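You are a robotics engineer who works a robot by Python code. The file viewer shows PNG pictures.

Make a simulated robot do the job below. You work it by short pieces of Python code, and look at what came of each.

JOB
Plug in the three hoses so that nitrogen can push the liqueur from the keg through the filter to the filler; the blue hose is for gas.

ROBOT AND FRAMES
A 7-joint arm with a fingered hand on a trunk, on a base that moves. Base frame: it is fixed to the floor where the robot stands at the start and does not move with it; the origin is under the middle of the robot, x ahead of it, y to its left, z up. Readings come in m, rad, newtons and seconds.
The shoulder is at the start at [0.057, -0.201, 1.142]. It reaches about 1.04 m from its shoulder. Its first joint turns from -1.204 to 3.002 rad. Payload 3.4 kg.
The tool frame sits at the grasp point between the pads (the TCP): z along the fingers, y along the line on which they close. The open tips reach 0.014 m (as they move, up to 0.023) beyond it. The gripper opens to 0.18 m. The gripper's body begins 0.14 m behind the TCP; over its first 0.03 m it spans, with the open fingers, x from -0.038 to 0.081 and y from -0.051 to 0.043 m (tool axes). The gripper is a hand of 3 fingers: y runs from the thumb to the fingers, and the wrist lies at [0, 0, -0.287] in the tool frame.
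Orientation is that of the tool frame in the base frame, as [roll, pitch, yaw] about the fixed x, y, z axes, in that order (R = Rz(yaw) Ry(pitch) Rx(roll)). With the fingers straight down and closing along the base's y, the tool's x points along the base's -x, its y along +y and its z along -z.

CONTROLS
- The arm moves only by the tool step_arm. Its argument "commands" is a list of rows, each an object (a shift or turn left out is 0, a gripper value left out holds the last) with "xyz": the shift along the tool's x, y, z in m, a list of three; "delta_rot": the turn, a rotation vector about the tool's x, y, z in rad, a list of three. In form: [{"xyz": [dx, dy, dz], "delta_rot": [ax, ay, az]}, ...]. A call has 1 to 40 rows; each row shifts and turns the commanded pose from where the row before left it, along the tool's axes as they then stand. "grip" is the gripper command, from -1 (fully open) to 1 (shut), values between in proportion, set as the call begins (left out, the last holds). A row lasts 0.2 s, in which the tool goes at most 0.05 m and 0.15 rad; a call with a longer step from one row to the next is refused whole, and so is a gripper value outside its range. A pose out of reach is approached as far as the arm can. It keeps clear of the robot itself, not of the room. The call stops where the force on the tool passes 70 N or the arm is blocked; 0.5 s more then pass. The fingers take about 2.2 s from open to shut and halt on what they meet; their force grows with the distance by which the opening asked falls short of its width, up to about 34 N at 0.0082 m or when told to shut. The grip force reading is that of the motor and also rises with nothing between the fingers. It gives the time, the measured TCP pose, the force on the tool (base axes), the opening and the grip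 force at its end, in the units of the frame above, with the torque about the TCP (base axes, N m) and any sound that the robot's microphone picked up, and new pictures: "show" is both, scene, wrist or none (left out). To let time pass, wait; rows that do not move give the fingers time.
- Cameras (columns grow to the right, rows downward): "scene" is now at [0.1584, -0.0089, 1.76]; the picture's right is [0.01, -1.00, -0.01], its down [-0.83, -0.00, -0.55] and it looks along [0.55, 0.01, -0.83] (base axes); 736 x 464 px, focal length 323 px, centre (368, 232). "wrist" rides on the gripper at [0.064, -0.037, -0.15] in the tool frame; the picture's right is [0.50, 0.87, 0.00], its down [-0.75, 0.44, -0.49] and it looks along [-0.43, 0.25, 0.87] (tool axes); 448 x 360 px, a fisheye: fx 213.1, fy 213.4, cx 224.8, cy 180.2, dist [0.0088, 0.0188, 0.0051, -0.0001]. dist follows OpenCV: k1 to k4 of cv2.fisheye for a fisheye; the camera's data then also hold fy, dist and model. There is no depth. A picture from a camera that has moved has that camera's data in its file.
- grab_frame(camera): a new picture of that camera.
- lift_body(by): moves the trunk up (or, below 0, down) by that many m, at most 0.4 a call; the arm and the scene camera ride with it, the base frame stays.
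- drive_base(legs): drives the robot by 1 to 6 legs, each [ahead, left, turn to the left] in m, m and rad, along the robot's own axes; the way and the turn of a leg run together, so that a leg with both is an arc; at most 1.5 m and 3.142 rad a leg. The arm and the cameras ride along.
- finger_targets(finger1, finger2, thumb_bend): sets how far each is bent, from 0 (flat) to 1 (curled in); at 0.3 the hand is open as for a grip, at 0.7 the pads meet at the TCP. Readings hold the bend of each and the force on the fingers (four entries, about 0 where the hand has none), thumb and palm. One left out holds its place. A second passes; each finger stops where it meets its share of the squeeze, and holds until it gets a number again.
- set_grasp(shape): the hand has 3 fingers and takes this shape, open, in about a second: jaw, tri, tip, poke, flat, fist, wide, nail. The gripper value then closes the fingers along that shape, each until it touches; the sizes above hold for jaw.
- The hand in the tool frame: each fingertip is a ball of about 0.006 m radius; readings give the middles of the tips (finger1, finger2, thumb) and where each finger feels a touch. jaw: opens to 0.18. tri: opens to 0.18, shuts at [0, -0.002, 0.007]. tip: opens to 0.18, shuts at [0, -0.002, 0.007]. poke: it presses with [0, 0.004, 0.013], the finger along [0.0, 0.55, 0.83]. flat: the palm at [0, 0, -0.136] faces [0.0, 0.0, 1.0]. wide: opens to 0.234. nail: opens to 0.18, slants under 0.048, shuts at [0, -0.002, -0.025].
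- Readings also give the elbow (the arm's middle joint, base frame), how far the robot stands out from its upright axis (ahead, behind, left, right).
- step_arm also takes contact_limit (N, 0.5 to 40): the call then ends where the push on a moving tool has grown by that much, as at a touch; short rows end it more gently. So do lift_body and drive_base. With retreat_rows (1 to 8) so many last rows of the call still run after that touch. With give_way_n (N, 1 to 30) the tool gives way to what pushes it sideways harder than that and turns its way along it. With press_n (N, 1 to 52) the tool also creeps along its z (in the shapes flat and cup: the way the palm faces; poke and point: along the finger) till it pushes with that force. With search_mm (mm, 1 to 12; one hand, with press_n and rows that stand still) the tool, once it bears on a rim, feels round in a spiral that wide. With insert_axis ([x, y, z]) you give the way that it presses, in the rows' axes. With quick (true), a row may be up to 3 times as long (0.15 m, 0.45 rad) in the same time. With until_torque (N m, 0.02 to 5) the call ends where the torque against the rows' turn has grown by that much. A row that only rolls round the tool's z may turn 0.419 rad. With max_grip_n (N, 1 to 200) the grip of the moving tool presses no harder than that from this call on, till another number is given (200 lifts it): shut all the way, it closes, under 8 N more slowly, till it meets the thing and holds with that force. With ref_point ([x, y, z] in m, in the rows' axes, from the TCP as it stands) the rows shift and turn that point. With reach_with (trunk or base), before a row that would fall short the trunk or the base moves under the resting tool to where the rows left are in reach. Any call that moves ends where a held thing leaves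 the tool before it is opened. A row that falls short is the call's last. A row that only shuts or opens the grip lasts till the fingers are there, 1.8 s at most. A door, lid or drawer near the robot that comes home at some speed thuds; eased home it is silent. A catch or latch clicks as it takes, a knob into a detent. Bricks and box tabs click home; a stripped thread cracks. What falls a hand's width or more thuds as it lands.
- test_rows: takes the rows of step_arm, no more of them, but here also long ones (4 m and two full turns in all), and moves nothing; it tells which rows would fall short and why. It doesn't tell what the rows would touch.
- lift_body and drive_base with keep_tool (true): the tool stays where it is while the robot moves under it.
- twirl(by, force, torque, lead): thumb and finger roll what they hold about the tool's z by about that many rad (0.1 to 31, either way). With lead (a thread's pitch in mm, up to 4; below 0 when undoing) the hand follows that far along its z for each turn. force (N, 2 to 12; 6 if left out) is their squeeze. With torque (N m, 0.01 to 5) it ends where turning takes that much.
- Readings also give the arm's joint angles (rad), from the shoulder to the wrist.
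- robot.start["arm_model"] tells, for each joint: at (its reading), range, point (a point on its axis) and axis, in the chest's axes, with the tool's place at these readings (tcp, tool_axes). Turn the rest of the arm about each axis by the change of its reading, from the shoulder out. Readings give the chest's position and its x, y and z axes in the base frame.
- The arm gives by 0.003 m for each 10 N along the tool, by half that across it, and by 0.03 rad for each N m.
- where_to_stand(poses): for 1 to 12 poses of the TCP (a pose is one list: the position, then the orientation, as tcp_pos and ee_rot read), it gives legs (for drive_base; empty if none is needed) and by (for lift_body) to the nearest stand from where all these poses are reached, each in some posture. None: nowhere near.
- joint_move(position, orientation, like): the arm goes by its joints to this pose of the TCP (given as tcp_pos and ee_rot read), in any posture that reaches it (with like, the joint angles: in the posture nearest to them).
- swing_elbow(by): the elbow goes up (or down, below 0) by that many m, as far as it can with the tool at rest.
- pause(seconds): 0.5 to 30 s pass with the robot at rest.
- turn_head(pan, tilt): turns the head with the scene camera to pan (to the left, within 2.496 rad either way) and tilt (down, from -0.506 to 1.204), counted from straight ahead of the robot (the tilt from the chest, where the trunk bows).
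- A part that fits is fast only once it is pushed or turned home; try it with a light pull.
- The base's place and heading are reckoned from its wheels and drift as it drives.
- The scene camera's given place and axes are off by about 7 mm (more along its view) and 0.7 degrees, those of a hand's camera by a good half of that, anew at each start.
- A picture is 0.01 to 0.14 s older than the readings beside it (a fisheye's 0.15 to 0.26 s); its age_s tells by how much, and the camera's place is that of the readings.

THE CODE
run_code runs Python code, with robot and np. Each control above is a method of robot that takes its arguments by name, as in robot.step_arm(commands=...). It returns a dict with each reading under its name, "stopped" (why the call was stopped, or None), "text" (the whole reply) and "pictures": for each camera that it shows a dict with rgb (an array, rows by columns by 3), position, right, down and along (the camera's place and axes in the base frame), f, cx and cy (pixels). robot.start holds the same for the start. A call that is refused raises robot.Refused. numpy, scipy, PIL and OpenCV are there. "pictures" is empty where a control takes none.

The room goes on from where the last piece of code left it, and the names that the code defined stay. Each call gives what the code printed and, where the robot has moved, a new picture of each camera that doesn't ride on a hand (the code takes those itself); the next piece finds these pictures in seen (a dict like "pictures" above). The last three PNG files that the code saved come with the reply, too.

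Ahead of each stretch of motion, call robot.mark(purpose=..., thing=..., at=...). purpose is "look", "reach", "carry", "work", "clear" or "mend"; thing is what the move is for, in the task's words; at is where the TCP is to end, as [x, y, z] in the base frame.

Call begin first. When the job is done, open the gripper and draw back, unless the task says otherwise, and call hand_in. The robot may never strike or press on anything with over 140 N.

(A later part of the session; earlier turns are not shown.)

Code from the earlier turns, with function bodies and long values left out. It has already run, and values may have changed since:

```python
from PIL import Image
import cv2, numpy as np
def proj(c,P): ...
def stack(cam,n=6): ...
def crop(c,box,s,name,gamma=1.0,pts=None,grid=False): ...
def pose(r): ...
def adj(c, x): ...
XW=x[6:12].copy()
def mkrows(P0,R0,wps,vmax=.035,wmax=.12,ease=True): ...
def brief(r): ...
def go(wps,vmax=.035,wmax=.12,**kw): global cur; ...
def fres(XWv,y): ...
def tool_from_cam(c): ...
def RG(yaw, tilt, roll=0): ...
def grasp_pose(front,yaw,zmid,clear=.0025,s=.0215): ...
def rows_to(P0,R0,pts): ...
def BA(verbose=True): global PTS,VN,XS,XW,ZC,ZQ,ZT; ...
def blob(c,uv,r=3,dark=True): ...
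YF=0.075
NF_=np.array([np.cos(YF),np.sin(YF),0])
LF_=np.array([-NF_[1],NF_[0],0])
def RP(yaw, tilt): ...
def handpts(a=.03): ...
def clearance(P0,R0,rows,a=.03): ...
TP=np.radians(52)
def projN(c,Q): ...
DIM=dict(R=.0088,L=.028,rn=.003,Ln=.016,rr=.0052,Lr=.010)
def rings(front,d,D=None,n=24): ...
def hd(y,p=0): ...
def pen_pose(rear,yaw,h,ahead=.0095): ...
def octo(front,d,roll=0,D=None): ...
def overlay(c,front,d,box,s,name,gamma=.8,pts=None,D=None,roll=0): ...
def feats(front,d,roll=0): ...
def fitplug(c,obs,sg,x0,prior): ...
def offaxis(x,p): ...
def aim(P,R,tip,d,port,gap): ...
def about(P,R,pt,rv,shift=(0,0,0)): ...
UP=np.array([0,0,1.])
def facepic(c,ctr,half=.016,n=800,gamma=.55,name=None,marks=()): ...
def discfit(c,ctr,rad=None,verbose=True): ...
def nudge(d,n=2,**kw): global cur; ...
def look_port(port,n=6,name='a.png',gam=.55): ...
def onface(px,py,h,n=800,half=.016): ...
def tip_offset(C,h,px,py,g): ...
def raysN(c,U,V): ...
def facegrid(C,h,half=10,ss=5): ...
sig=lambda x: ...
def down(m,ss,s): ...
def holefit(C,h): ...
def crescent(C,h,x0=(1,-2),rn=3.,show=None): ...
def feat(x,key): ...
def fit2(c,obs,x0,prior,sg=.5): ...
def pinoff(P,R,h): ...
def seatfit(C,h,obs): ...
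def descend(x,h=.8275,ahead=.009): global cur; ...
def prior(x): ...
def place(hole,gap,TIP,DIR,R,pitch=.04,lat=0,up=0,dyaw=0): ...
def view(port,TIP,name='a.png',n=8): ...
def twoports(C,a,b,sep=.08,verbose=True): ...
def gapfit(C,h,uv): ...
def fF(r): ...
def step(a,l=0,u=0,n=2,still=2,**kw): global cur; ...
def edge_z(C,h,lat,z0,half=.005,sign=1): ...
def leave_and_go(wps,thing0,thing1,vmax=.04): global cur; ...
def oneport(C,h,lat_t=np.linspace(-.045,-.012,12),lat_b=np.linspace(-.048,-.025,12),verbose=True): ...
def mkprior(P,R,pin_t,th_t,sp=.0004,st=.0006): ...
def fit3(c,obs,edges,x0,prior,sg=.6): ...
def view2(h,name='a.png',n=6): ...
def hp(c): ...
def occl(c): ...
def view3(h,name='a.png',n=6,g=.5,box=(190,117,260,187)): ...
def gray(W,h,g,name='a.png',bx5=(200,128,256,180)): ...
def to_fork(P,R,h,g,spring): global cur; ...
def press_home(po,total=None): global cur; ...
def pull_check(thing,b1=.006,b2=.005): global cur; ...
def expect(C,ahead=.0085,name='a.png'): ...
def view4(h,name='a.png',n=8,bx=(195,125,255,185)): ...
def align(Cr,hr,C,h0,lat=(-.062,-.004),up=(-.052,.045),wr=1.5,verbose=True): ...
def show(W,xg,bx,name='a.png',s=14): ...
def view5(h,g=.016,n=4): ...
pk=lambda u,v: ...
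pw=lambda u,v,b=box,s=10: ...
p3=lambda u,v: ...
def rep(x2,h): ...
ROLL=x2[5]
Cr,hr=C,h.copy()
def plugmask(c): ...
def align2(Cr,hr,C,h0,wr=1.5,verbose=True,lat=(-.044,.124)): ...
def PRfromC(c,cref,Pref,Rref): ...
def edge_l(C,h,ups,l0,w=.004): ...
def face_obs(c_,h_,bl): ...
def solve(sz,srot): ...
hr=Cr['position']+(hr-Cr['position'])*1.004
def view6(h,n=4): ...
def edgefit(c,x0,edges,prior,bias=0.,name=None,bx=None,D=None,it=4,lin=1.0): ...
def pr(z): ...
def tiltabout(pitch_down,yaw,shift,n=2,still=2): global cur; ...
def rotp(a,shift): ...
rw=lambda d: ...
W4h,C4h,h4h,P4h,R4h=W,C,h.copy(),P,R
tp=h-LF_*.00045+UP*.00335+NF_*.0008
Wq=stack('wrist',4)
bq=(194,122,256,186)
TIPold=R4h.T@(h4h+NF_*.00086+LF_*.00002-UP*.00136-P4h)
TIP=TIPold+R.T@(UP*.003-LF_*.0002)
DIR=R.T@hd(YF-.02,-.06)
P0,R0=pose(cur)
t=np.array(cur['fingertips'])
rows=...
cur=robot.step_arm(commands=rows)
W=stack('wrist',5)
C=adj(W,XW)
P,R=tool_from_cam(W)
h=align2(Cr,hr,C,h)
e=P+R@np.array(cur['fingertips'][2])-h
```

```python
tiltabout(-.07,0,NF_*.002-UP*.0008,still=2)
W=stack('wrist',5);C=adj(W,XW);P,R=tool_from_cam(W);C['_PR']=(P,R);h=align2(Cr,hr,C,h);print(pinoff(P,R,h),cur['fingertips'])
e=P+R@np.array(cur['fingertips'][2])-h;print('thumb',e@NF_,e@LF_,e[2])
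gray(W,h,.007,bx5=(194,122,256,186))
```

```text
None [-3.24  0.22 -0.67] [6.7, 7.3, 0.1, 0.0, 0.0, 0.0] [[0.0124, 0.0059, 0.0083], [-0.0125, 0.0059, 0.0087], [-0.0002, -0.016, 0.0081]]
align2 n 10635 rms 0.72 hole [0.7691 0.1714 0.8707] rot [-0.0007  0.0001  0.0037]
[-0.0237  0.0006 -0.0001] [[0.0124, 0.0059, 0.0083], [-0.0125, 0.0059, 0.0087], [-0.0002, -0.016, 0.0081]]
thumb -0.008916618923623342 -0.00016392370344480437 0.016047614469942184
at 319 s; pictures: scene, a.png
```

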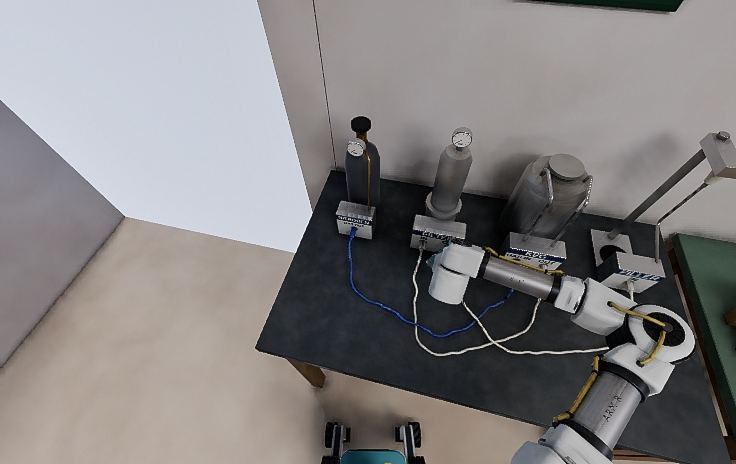

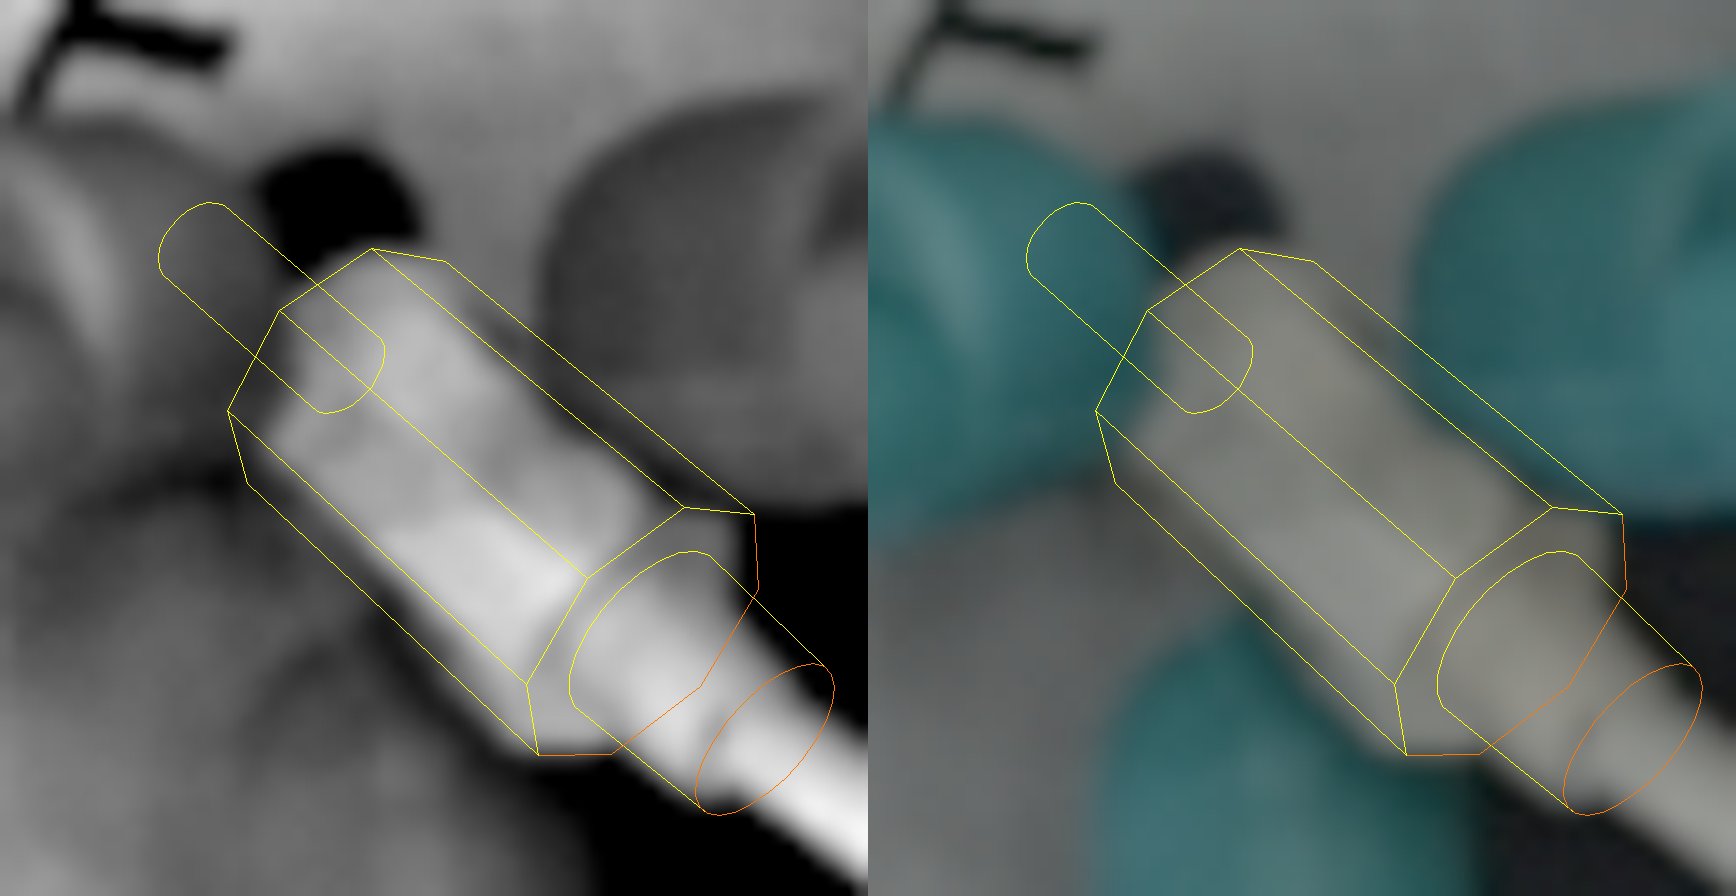

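```python
robot.mark(purpose='work',thing='press the plug of the white hose home in filter OUT',at=[float(a) for a in h-NF_*.03+UP*.006])
to_fork(P,R,h,.0063,.0014)
W=stack('wrist',4);C=adj(W,XW);P,R=tool_from_cam(W);C['_PR']=(P,R);h=align2(Cr,hr,C,h)
e=P+R@np.array([0,.004,.008])-h;print('fork',e@NF_,e@LF_,e[2])
gray(W,h,.0063,bx5=(196,122,256,184))
```

```text
None [-0.67 -0.85 -0.3 ] [0.0, 0.1, 0.0, 0.0, 0.0, 0.0]
align2 n 14484 rms 0.763 hole [0.7667 0.1711 0.8705] rot [-0.0023 -0.0009  0.0067]
fork -0.041535154406590113 -0.0012205580123841237 -2.025516113957071e-05
at 320 s; pictures: scene, a.png
```

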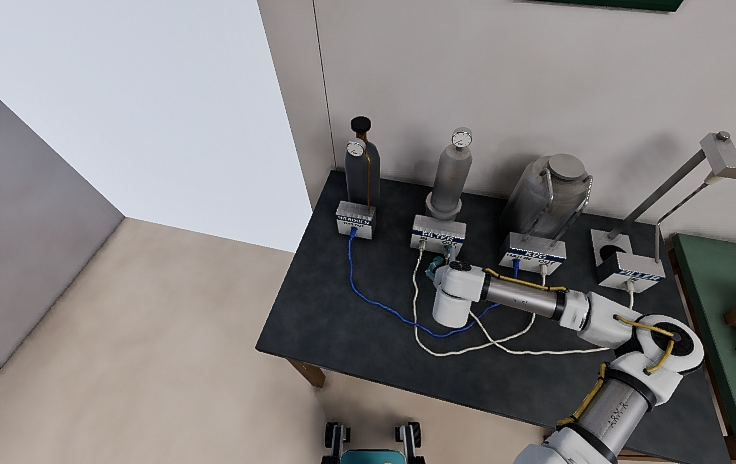

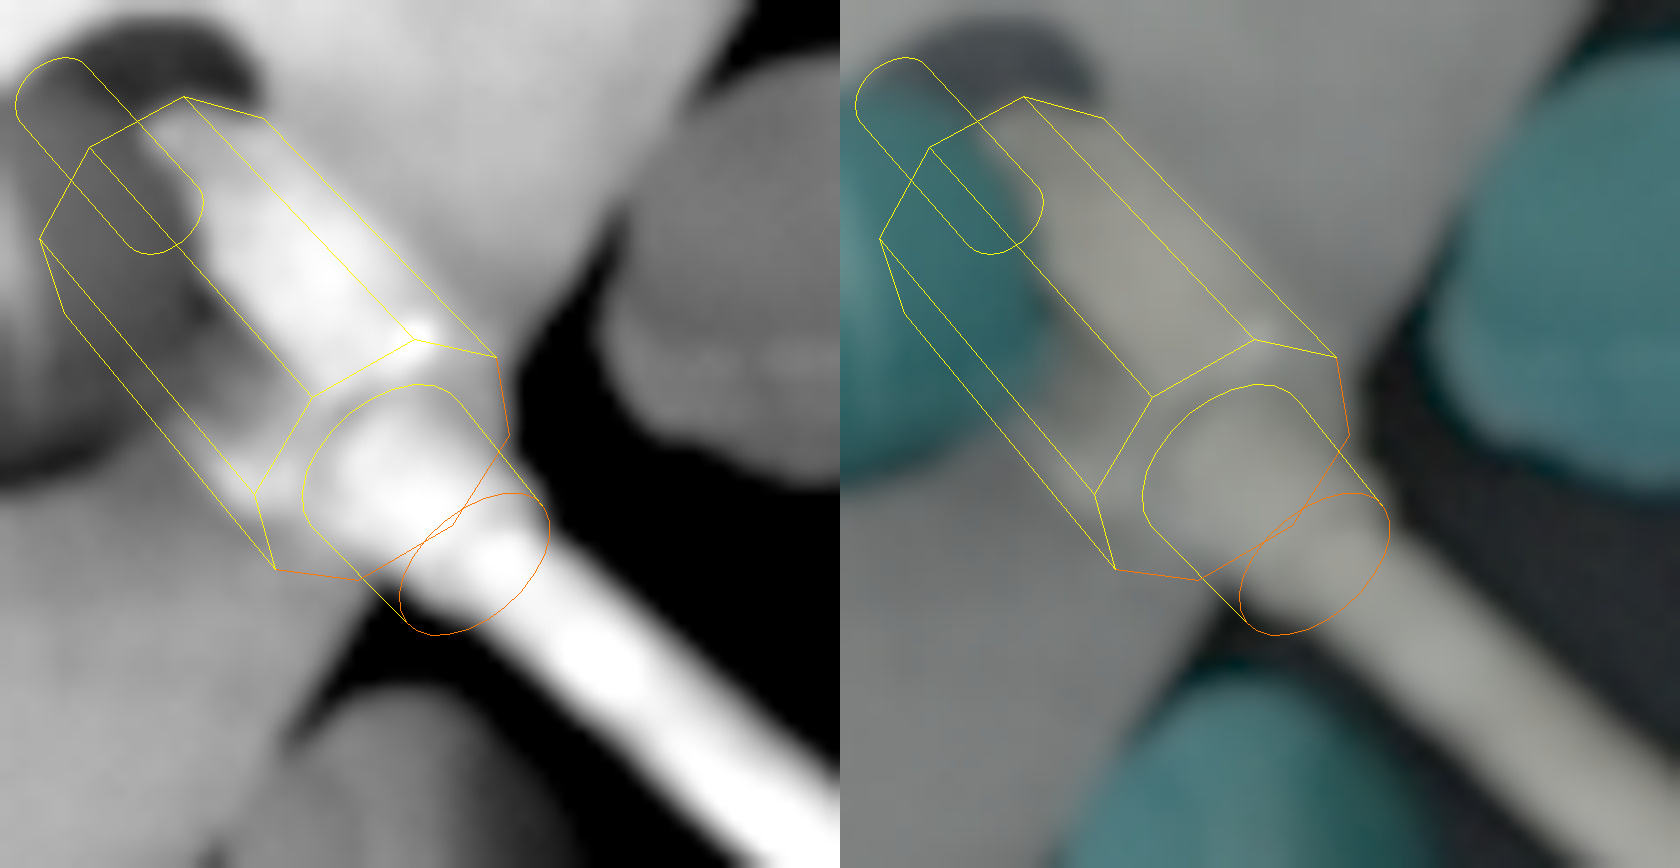

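```python
cur=robot.finger_targets(finger1=.705,finger2=.705);print(fF(cur),cur['finger forces'],cur['fingertips'])
W=stack('wrist',3);C=adj(W,XW);P,R=tool_from_cam(W);C['_PR']=(P,R);h=align2(Cr,hr,C,h);po=pinoff(P,R,h);print(po)
gray(W,h,.0063,bx5=(196,122,256,184))
```

```text
[-0.64 -0.13 -0.26] [0.0, 0.1, 0.0, 0.0, 0.0, 0.1] [[0.008, 0.0037, 0.008], [-0.0072, 0.0051, 0.0084], [-0.0001, -0.0202, 0.0086]]
align2 n 14534 rms 0.707 hole [0.7693 0.173  0.8691] rot [-0.0016 -0.0011  0.0066]
[-0.0446 -0.0014 -0.0004]
at 321 s; pictures: scene, a.png
```

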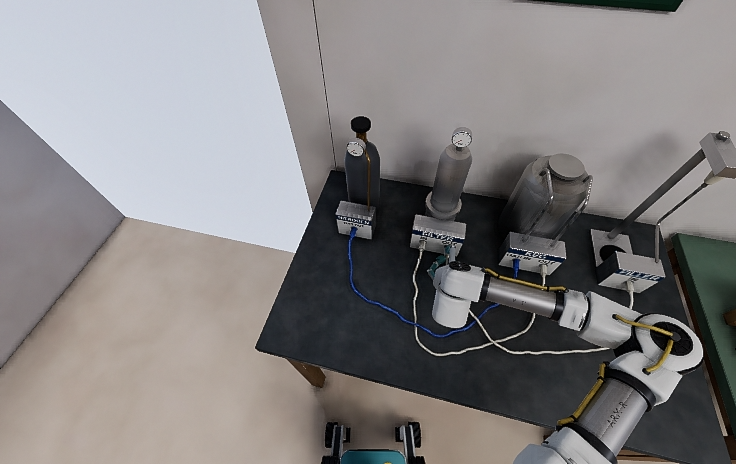

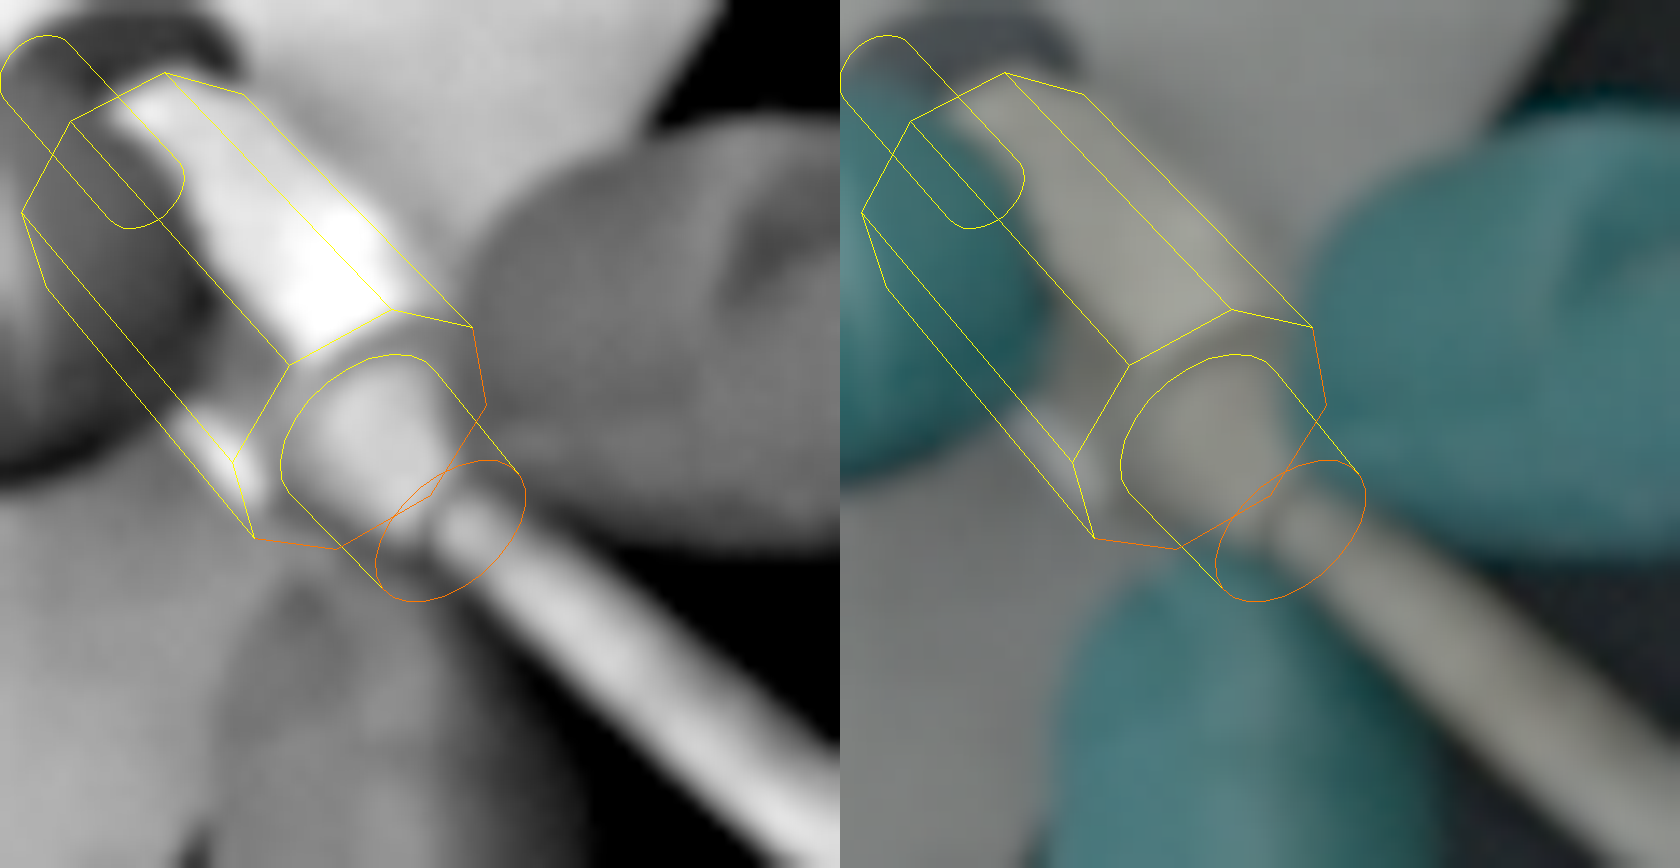

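```python
press_home(po+np.array([0,0.0004,.001]))
W=stack('wrist',1);W=stack('wrist',3);C=adj(W,XW);P,R=tool_from_cam(W);C['_PR']=(P,R);h=align2(Cr,hr,C,h);print(pinoff(P,R,h))
gray(W,h,0,bx5=(196,122,256,184))
```

```text
None [-13.55  -1.49  -0.4 ] [12.2, 9.8, 0.0, 0.0, 0.1, 0.1] [[0.0072, 0.001, 0.008], [-0.0084, 0.0014, 0.0085], [-0.0001, -0.0202, 0.0086]] heard snap
align2 n 13088 rms 0.682 hole [0.771  0.1727 0.87  ] rot [-0.0013 -0.0005  0.0051]
[-0.0348  0.0011  0.0007]
at 323 s; pictures: scene, a.png
```

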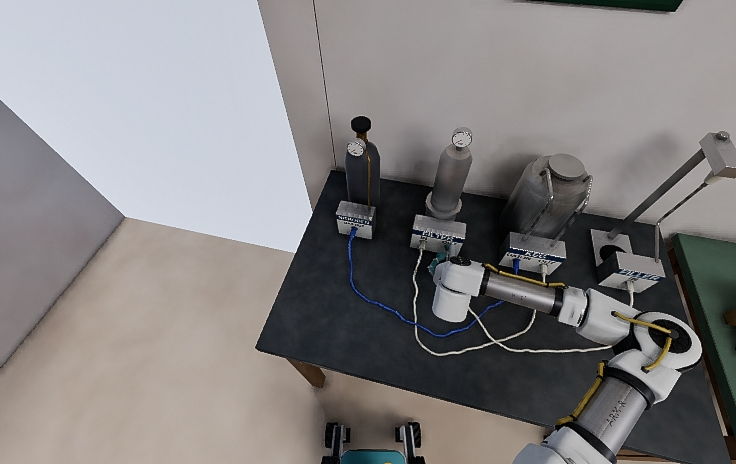

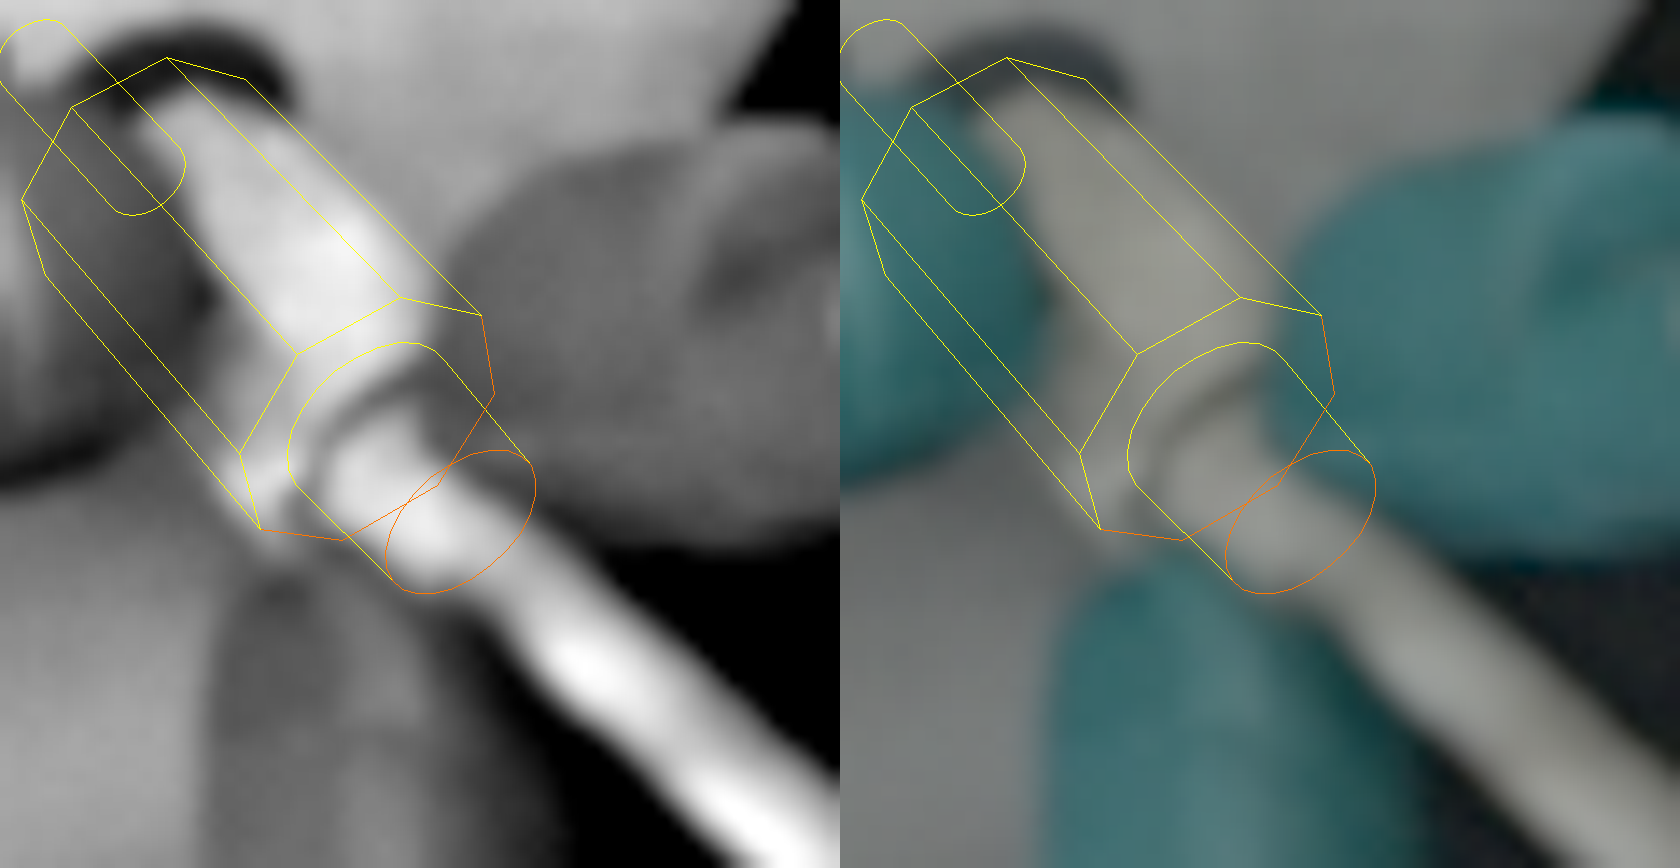

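```python
W=stack('wrist',8);C=adj(W,XW);P,R=tool_from_cam(W);C['_PR']=(P,R);h=align2(Cr,hr,C,h);print(pinoff(P,R,h))
gray(W,h,0.0025,bx5=(196,122,256,184))
hi_=h+.079*LF_+.0004*UP;u0,v0=proj(C,hi_).round().astype(int)
overlay(C,hi_,NF_,np.array((u0-18,v0-18,u0+38,v0+42)),14,'b.png',.6)
print(cur['text'])
```

```text
align2 n 13564 rms 0.677 hole [0.771  0.1727 0.87  ] rot [-0.0013 -0.0006  0.0053]
[-0.0348  0.0011  0.0007]
t: 322.8
tcp_pos: [0.7313, 0.1693, 0.8755]
ee_rot: [-2.241, -0.001, -1.496]
force: [-13.4, -2.5, -0.4]
torque: [-0.03, 0.14, -0.02]
finger_gap: 0.0072
gripper_force: 11.2
shape: fingers
bend: [0.7, 0.69, 0.65]
finger forces: [12.2, 9.8, 0.0, 0.0, 0.1, 0.1]
fingertips: [[0.0072, 0.001, 0.008], [-0.0084, 0.0014, 0.0085], [-0.0001, -0.0202, 0.0086]]
touch: [[0.0077, -0.001, 0.0129], [-0.0087, -0.002, 0.013], -]
joint angles: [1.812, 0.955, -1.81, 2.126, -2.506, 1.34, 1.587]
elbow: [0.4793, -0.185, 1.162]
joints allow a turn about the tool's z of: [2.094, -5.061]
trunk travel left (down, up): [-0.25, 0.292]
robot x, y, heading: [0.0367, 0.1918, 0.309]
stands out: [0.68, 0.268, 0.263, 0.576]
chest position: [0.0768, 0.2029, 1.144]
chest axes: [[0.9448, 0.3027, -0.1254], [-0.3046, 0.9525, 0.0041], [0.1207, 0.0344, 0.9921]]
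head pan, tilt: [0.007, 0.981]
heard: snap
at 323 s; pictures: a.png, b.png
```

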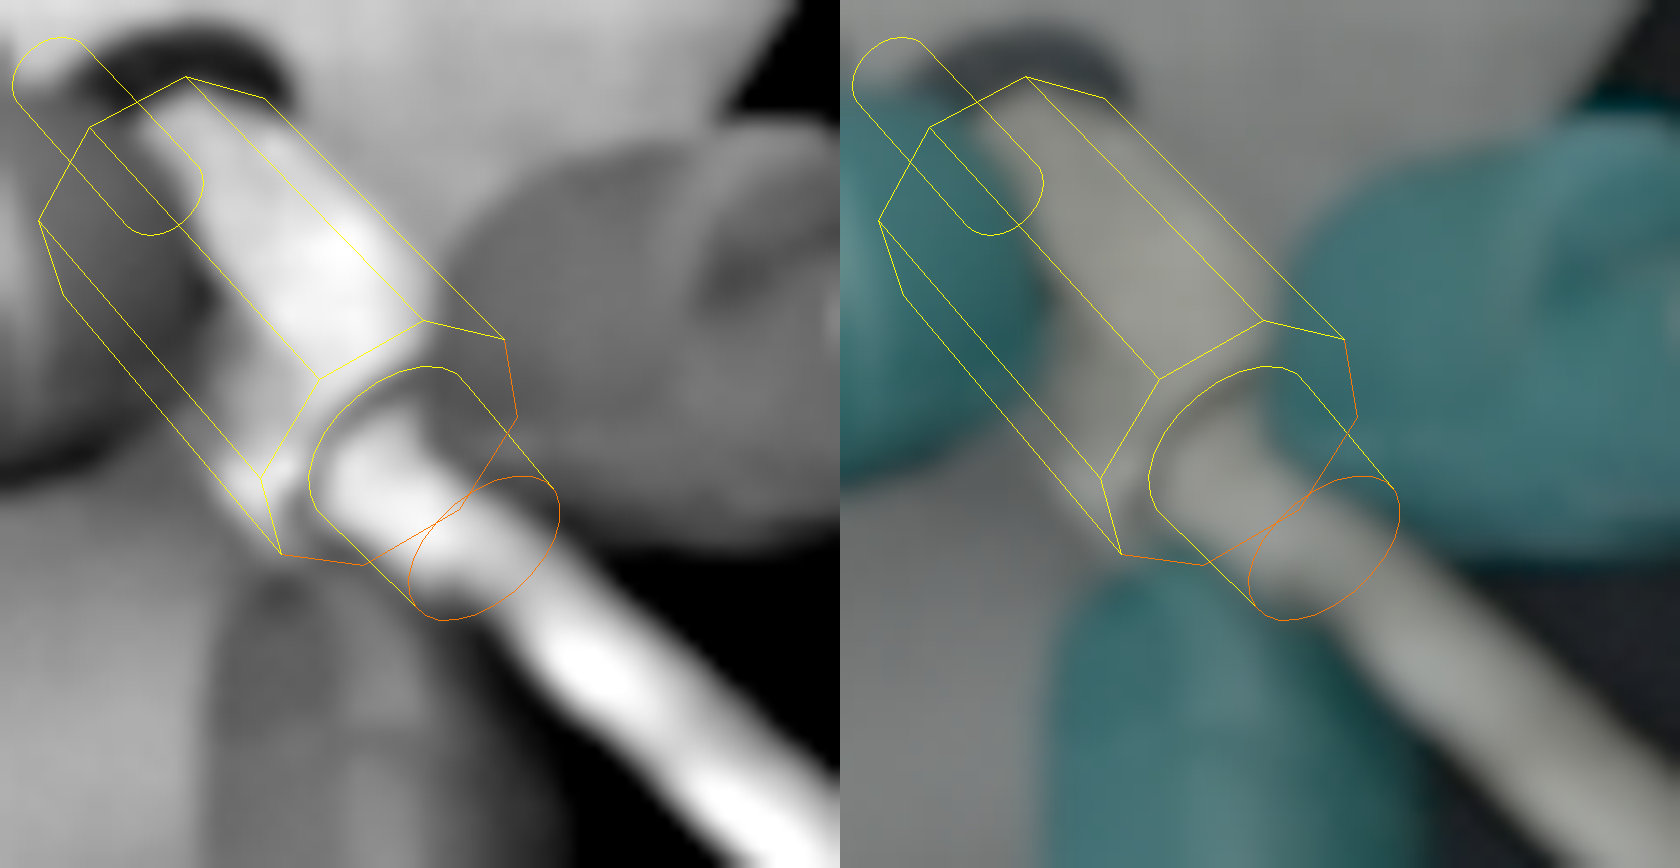

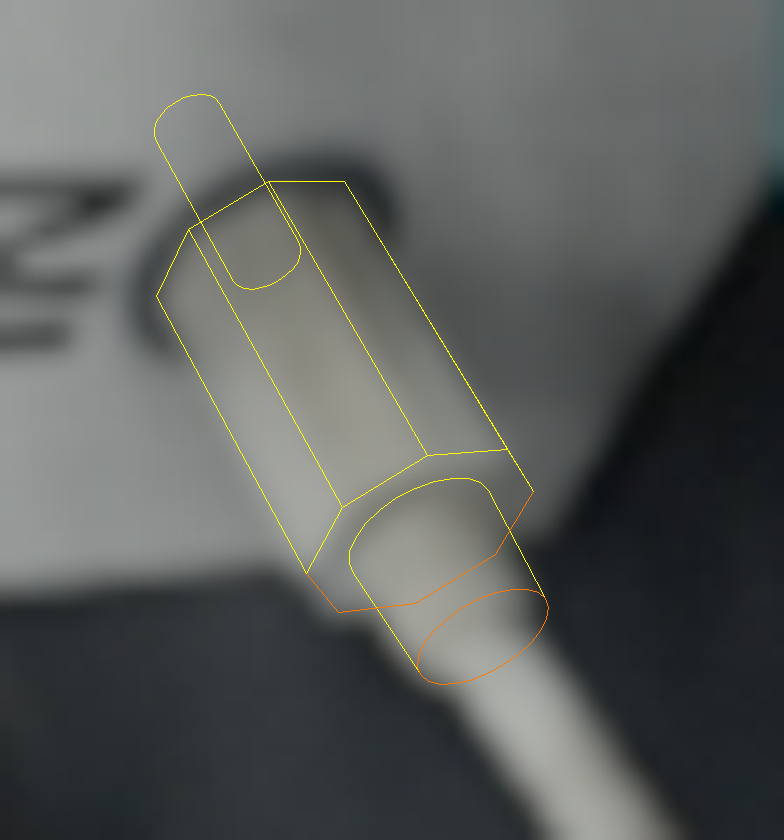

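```python
step(.0035,-.0012,-.0005,n=3,still=2,contact_limit=8);print(cur['fingertips'])
W=stack('wrist',1);W=stack('wrist',4);C=adj(W,XW);P,R=tool_from_cam(W);C['_PR']=(P,R);h=align2(Cr,hr,C,h);print(pinoff(P,R,h))
gray(W,h,0,bx5=(196,122,256,184))
```

```text
stopped in row 5: the force on the tool changed by as much as was asked; the commanded pose now lies on the row's line, as far along as the tool got F [-13.5   -0.49   0.55] fing [9.2, 7.5, 0.0, 0.0, 1.2, 0.1] heard None
[[0.0072, -0.0012, 0.0083], [-0.0071, -0.0007, 0.0083], [0.0003, -0.0212, 0.0086]]
align2 n 13328 rms 0.7 hole [0.7696 0.1716 0.868 ] rot [-0.0015 -0.0007  0.0053]
[-0.0324 -0.     -0.0007]
at 325 s; pictures: scene, a.png
```

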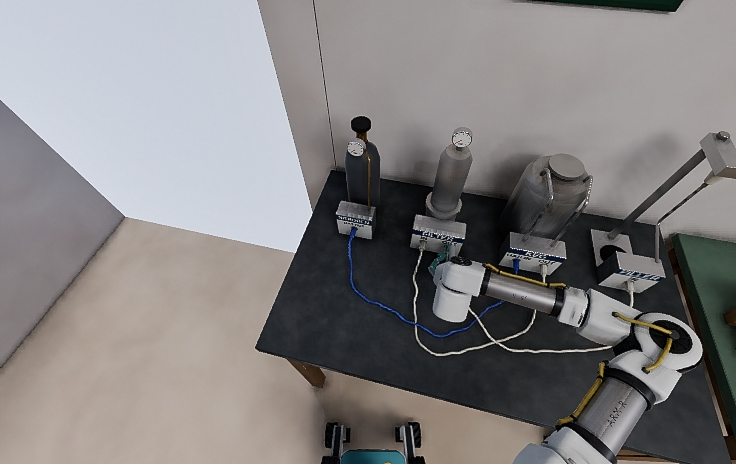

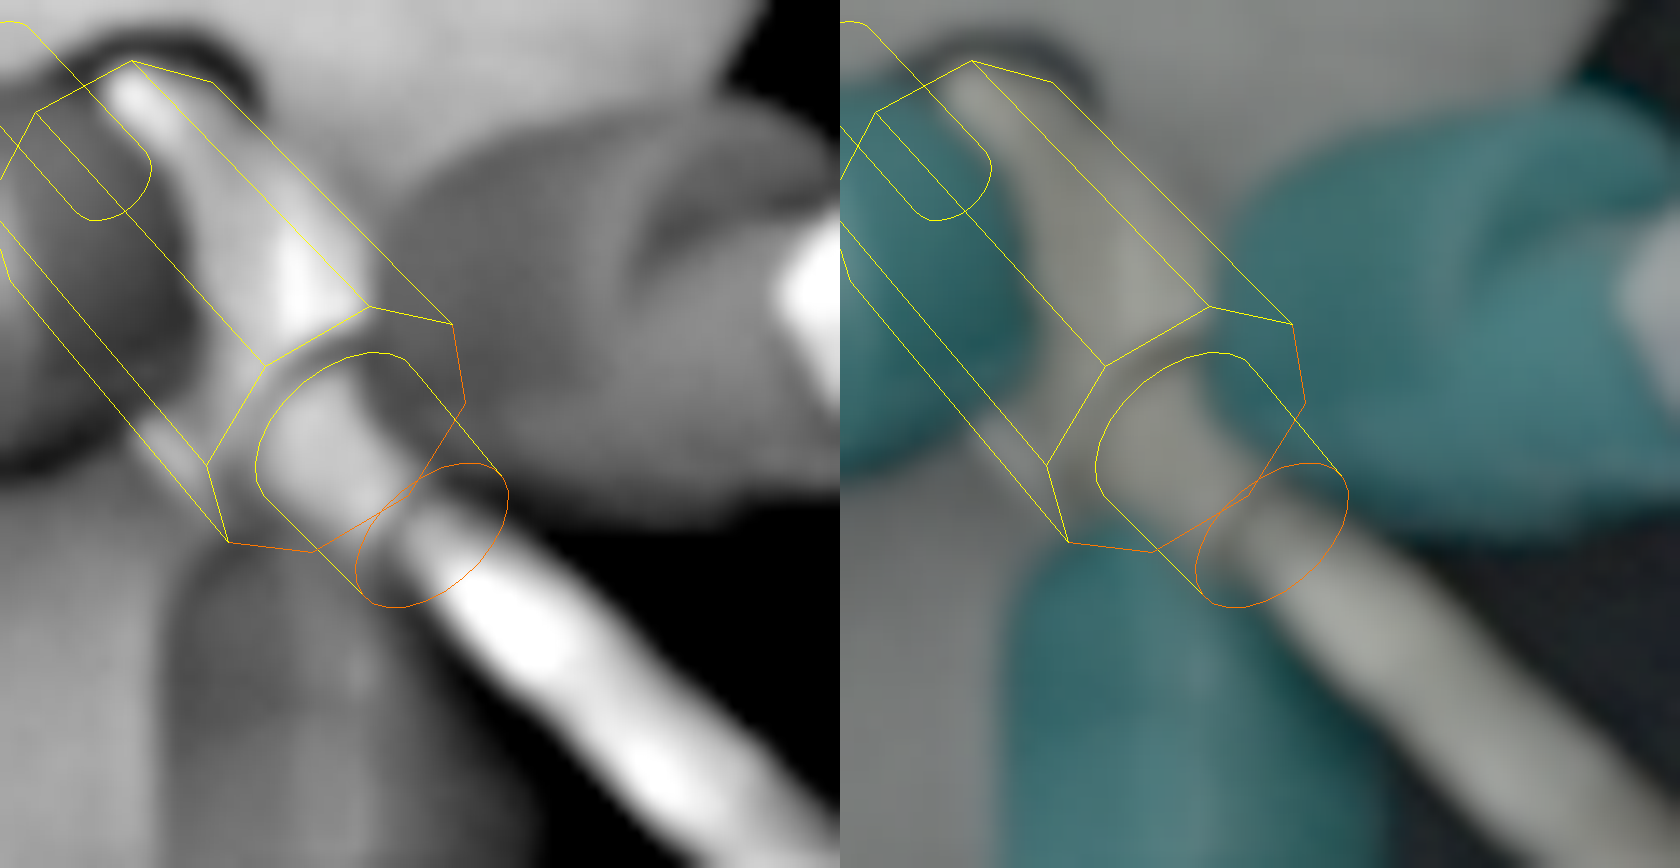

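```python
P0,R0=pose(cur)
robot.mark(purpose='work',thing='light pull on the plug in filter OUT',at=[float(a) for a in P0-NF_*.009])
step(-.008,0,.0008,n=2,still=0)
cur=robot.finger_targets(finger1=.715,finger2=.715);print(fF(cur),cur['finger forces'],cur['fingertips'],cur.get('heard'))
step(-.006,0,0,n=2,still=2);print(cur['fingertips'])
W=stack('wrist',4);C=adj(W,XW);P,R=tool_from_cam(W);C['_PR']=(P,R);h=align2(Cr,hr,C,h);print(pinoff(P,R,h))
gray(W,h,0,bx5=(192,118,256,184))
```

```text
None F [ 0.7  -1.36  0.4 ] fing [5.9, 1.7, 0.1, 0.0, 0.0, 0.1] heard None
[ 3.57 -0.67 -0.21] [0.7, 2.9, 0.0, 0.1, 0.0, 0.0] [[0.0052, 0.0025, 0.0071], [-0.005, 0.0031, 0.0064], [0.0002, -0.0205, 0.0083]] None
stopped in row 3: the held thing left the tool; the commanded pose is now the measured one F [2.08 1.05 0.2 ] fing [2.1, 3.8, 0.0, 0.0, 0.0, 0.0] heard None
[[0.0084, 0.0013, 0.0066], [-0.0052, 0.0019, 0.0071], [0.0002, -0.0205, 0.0083]]
align2 n 13476 rms 0.689 hole [0.7703 0.1717 0.8692] rot [-0.0014 -0.0011  0.005 ]
[-0.0371 -0.0003  0.0014]
at 328 s; pictures: scene, a.png
```

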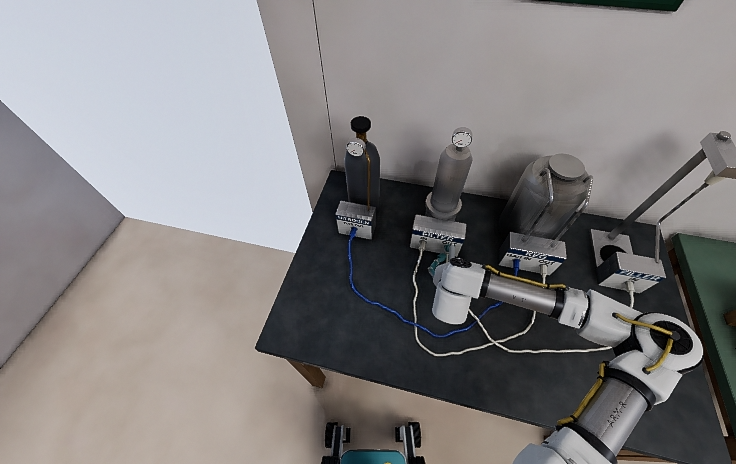

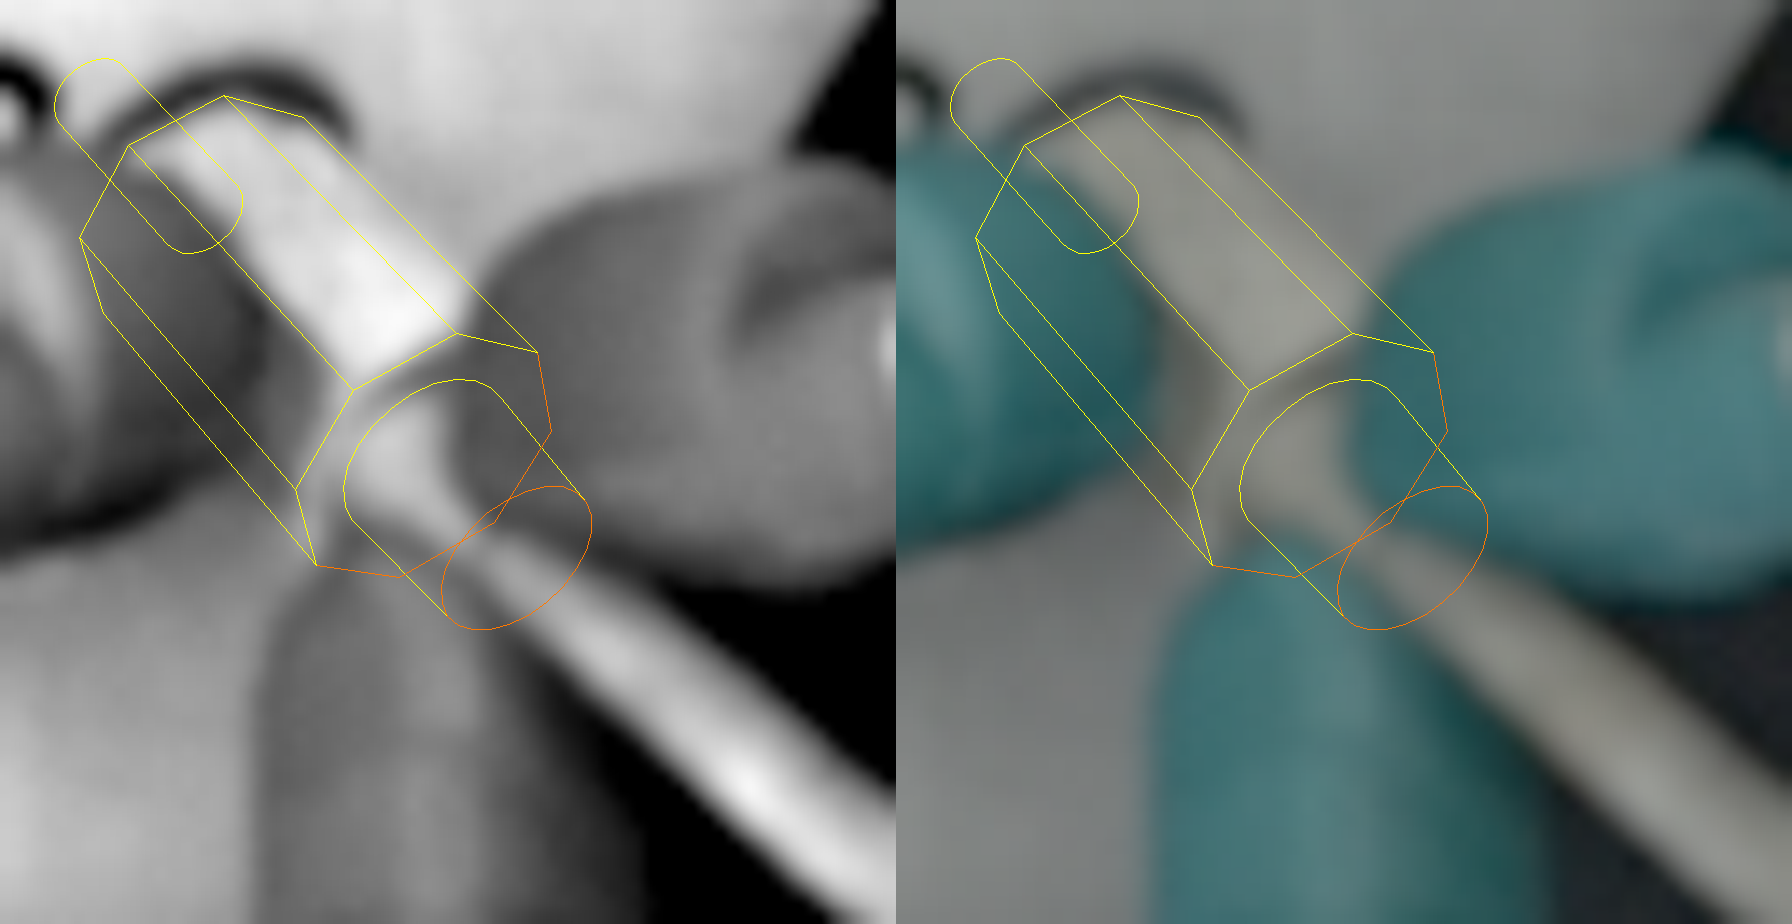

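```python
P0,R0=pose(cur)
w1=(P0-NF_*.035+UP*.04,R0);w2=(np.array([.66,.07,.96]),RP(.2,TP));w3=(np.array([.61,-.09,.99]),RP(.3,TP))
rows=mkrows(P0,R0,[w1,w2,w3],.03,.12);tr=robot.test_rows(commands=rows);print(tr['text'])
if tr['text'].startswith('every row'):
    robot.mark(purpose='clear',thing='plug of the white hose in filter OUT',at=[float(a) for a in w3[0]])
    cur=robot.step_arm(commands=[{'xyz':[0,0,0]}]+mkrows(P0,R0,[w1],.02,.12),grip=.69);print(cur['stopped'],cur['force'],cur.get('heard'))
    Wf=stack('wrist',3);crop(Wf,(110,60,330,330),4,'a.png',.7)
    if cur['stopped'] is None and np.linalg.norm(cur['force'])<3:
        go([w2,w3],vmax=.025,wmax=.12,grip=-1);brief(cur);print(cur.get('heard'))
        We=stack('wrist',4);crop(We,(0,0,448,360),3,'b.png',.75)
        Se=stack('scene',4);crop(Se,(310,170,700,400),4,'c.png',.8)
```

```text
every row is in reach
fingertips at the last pose, as now bent (base frame): [[0.615, -0.097, 0.984], [0.612, -0.085, 0.984], [0.627, -0.085, 1.001]]
None [0.5, -0.8, 0.6] None
stopped None
t 333.0
tcp_pos [0.6122, -0.0877, 0.9902]
ee_rot [-2.23, 0.001, -1.272]
force [0.1, -0.5, -0.6]
torque [0.03, 0.0, 0.03]
finger_gap 0.1797
gripper_force 0.0
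bend [0.3, 0.3, 0.25]
finger forces [0.0, 0.1, 0.0, 0.0, 0.1, 0.0]
fingertips [[0.0831, 0.0483, 0.0069], [-0.0831, 0.048, 0.0079], [0.0001, -0.0966, 0.0088]]
joint angles [2.033, 2.089, -1.655, 2.323, -1.796, 0.963, 0.298]
elbow [0.1132, -0.3563, 1.0891]
joints allow a turn about the tool's z of [2.793, -3.316]
None
at 333 s; pictures: scene, a.png, b.png, c.png
```

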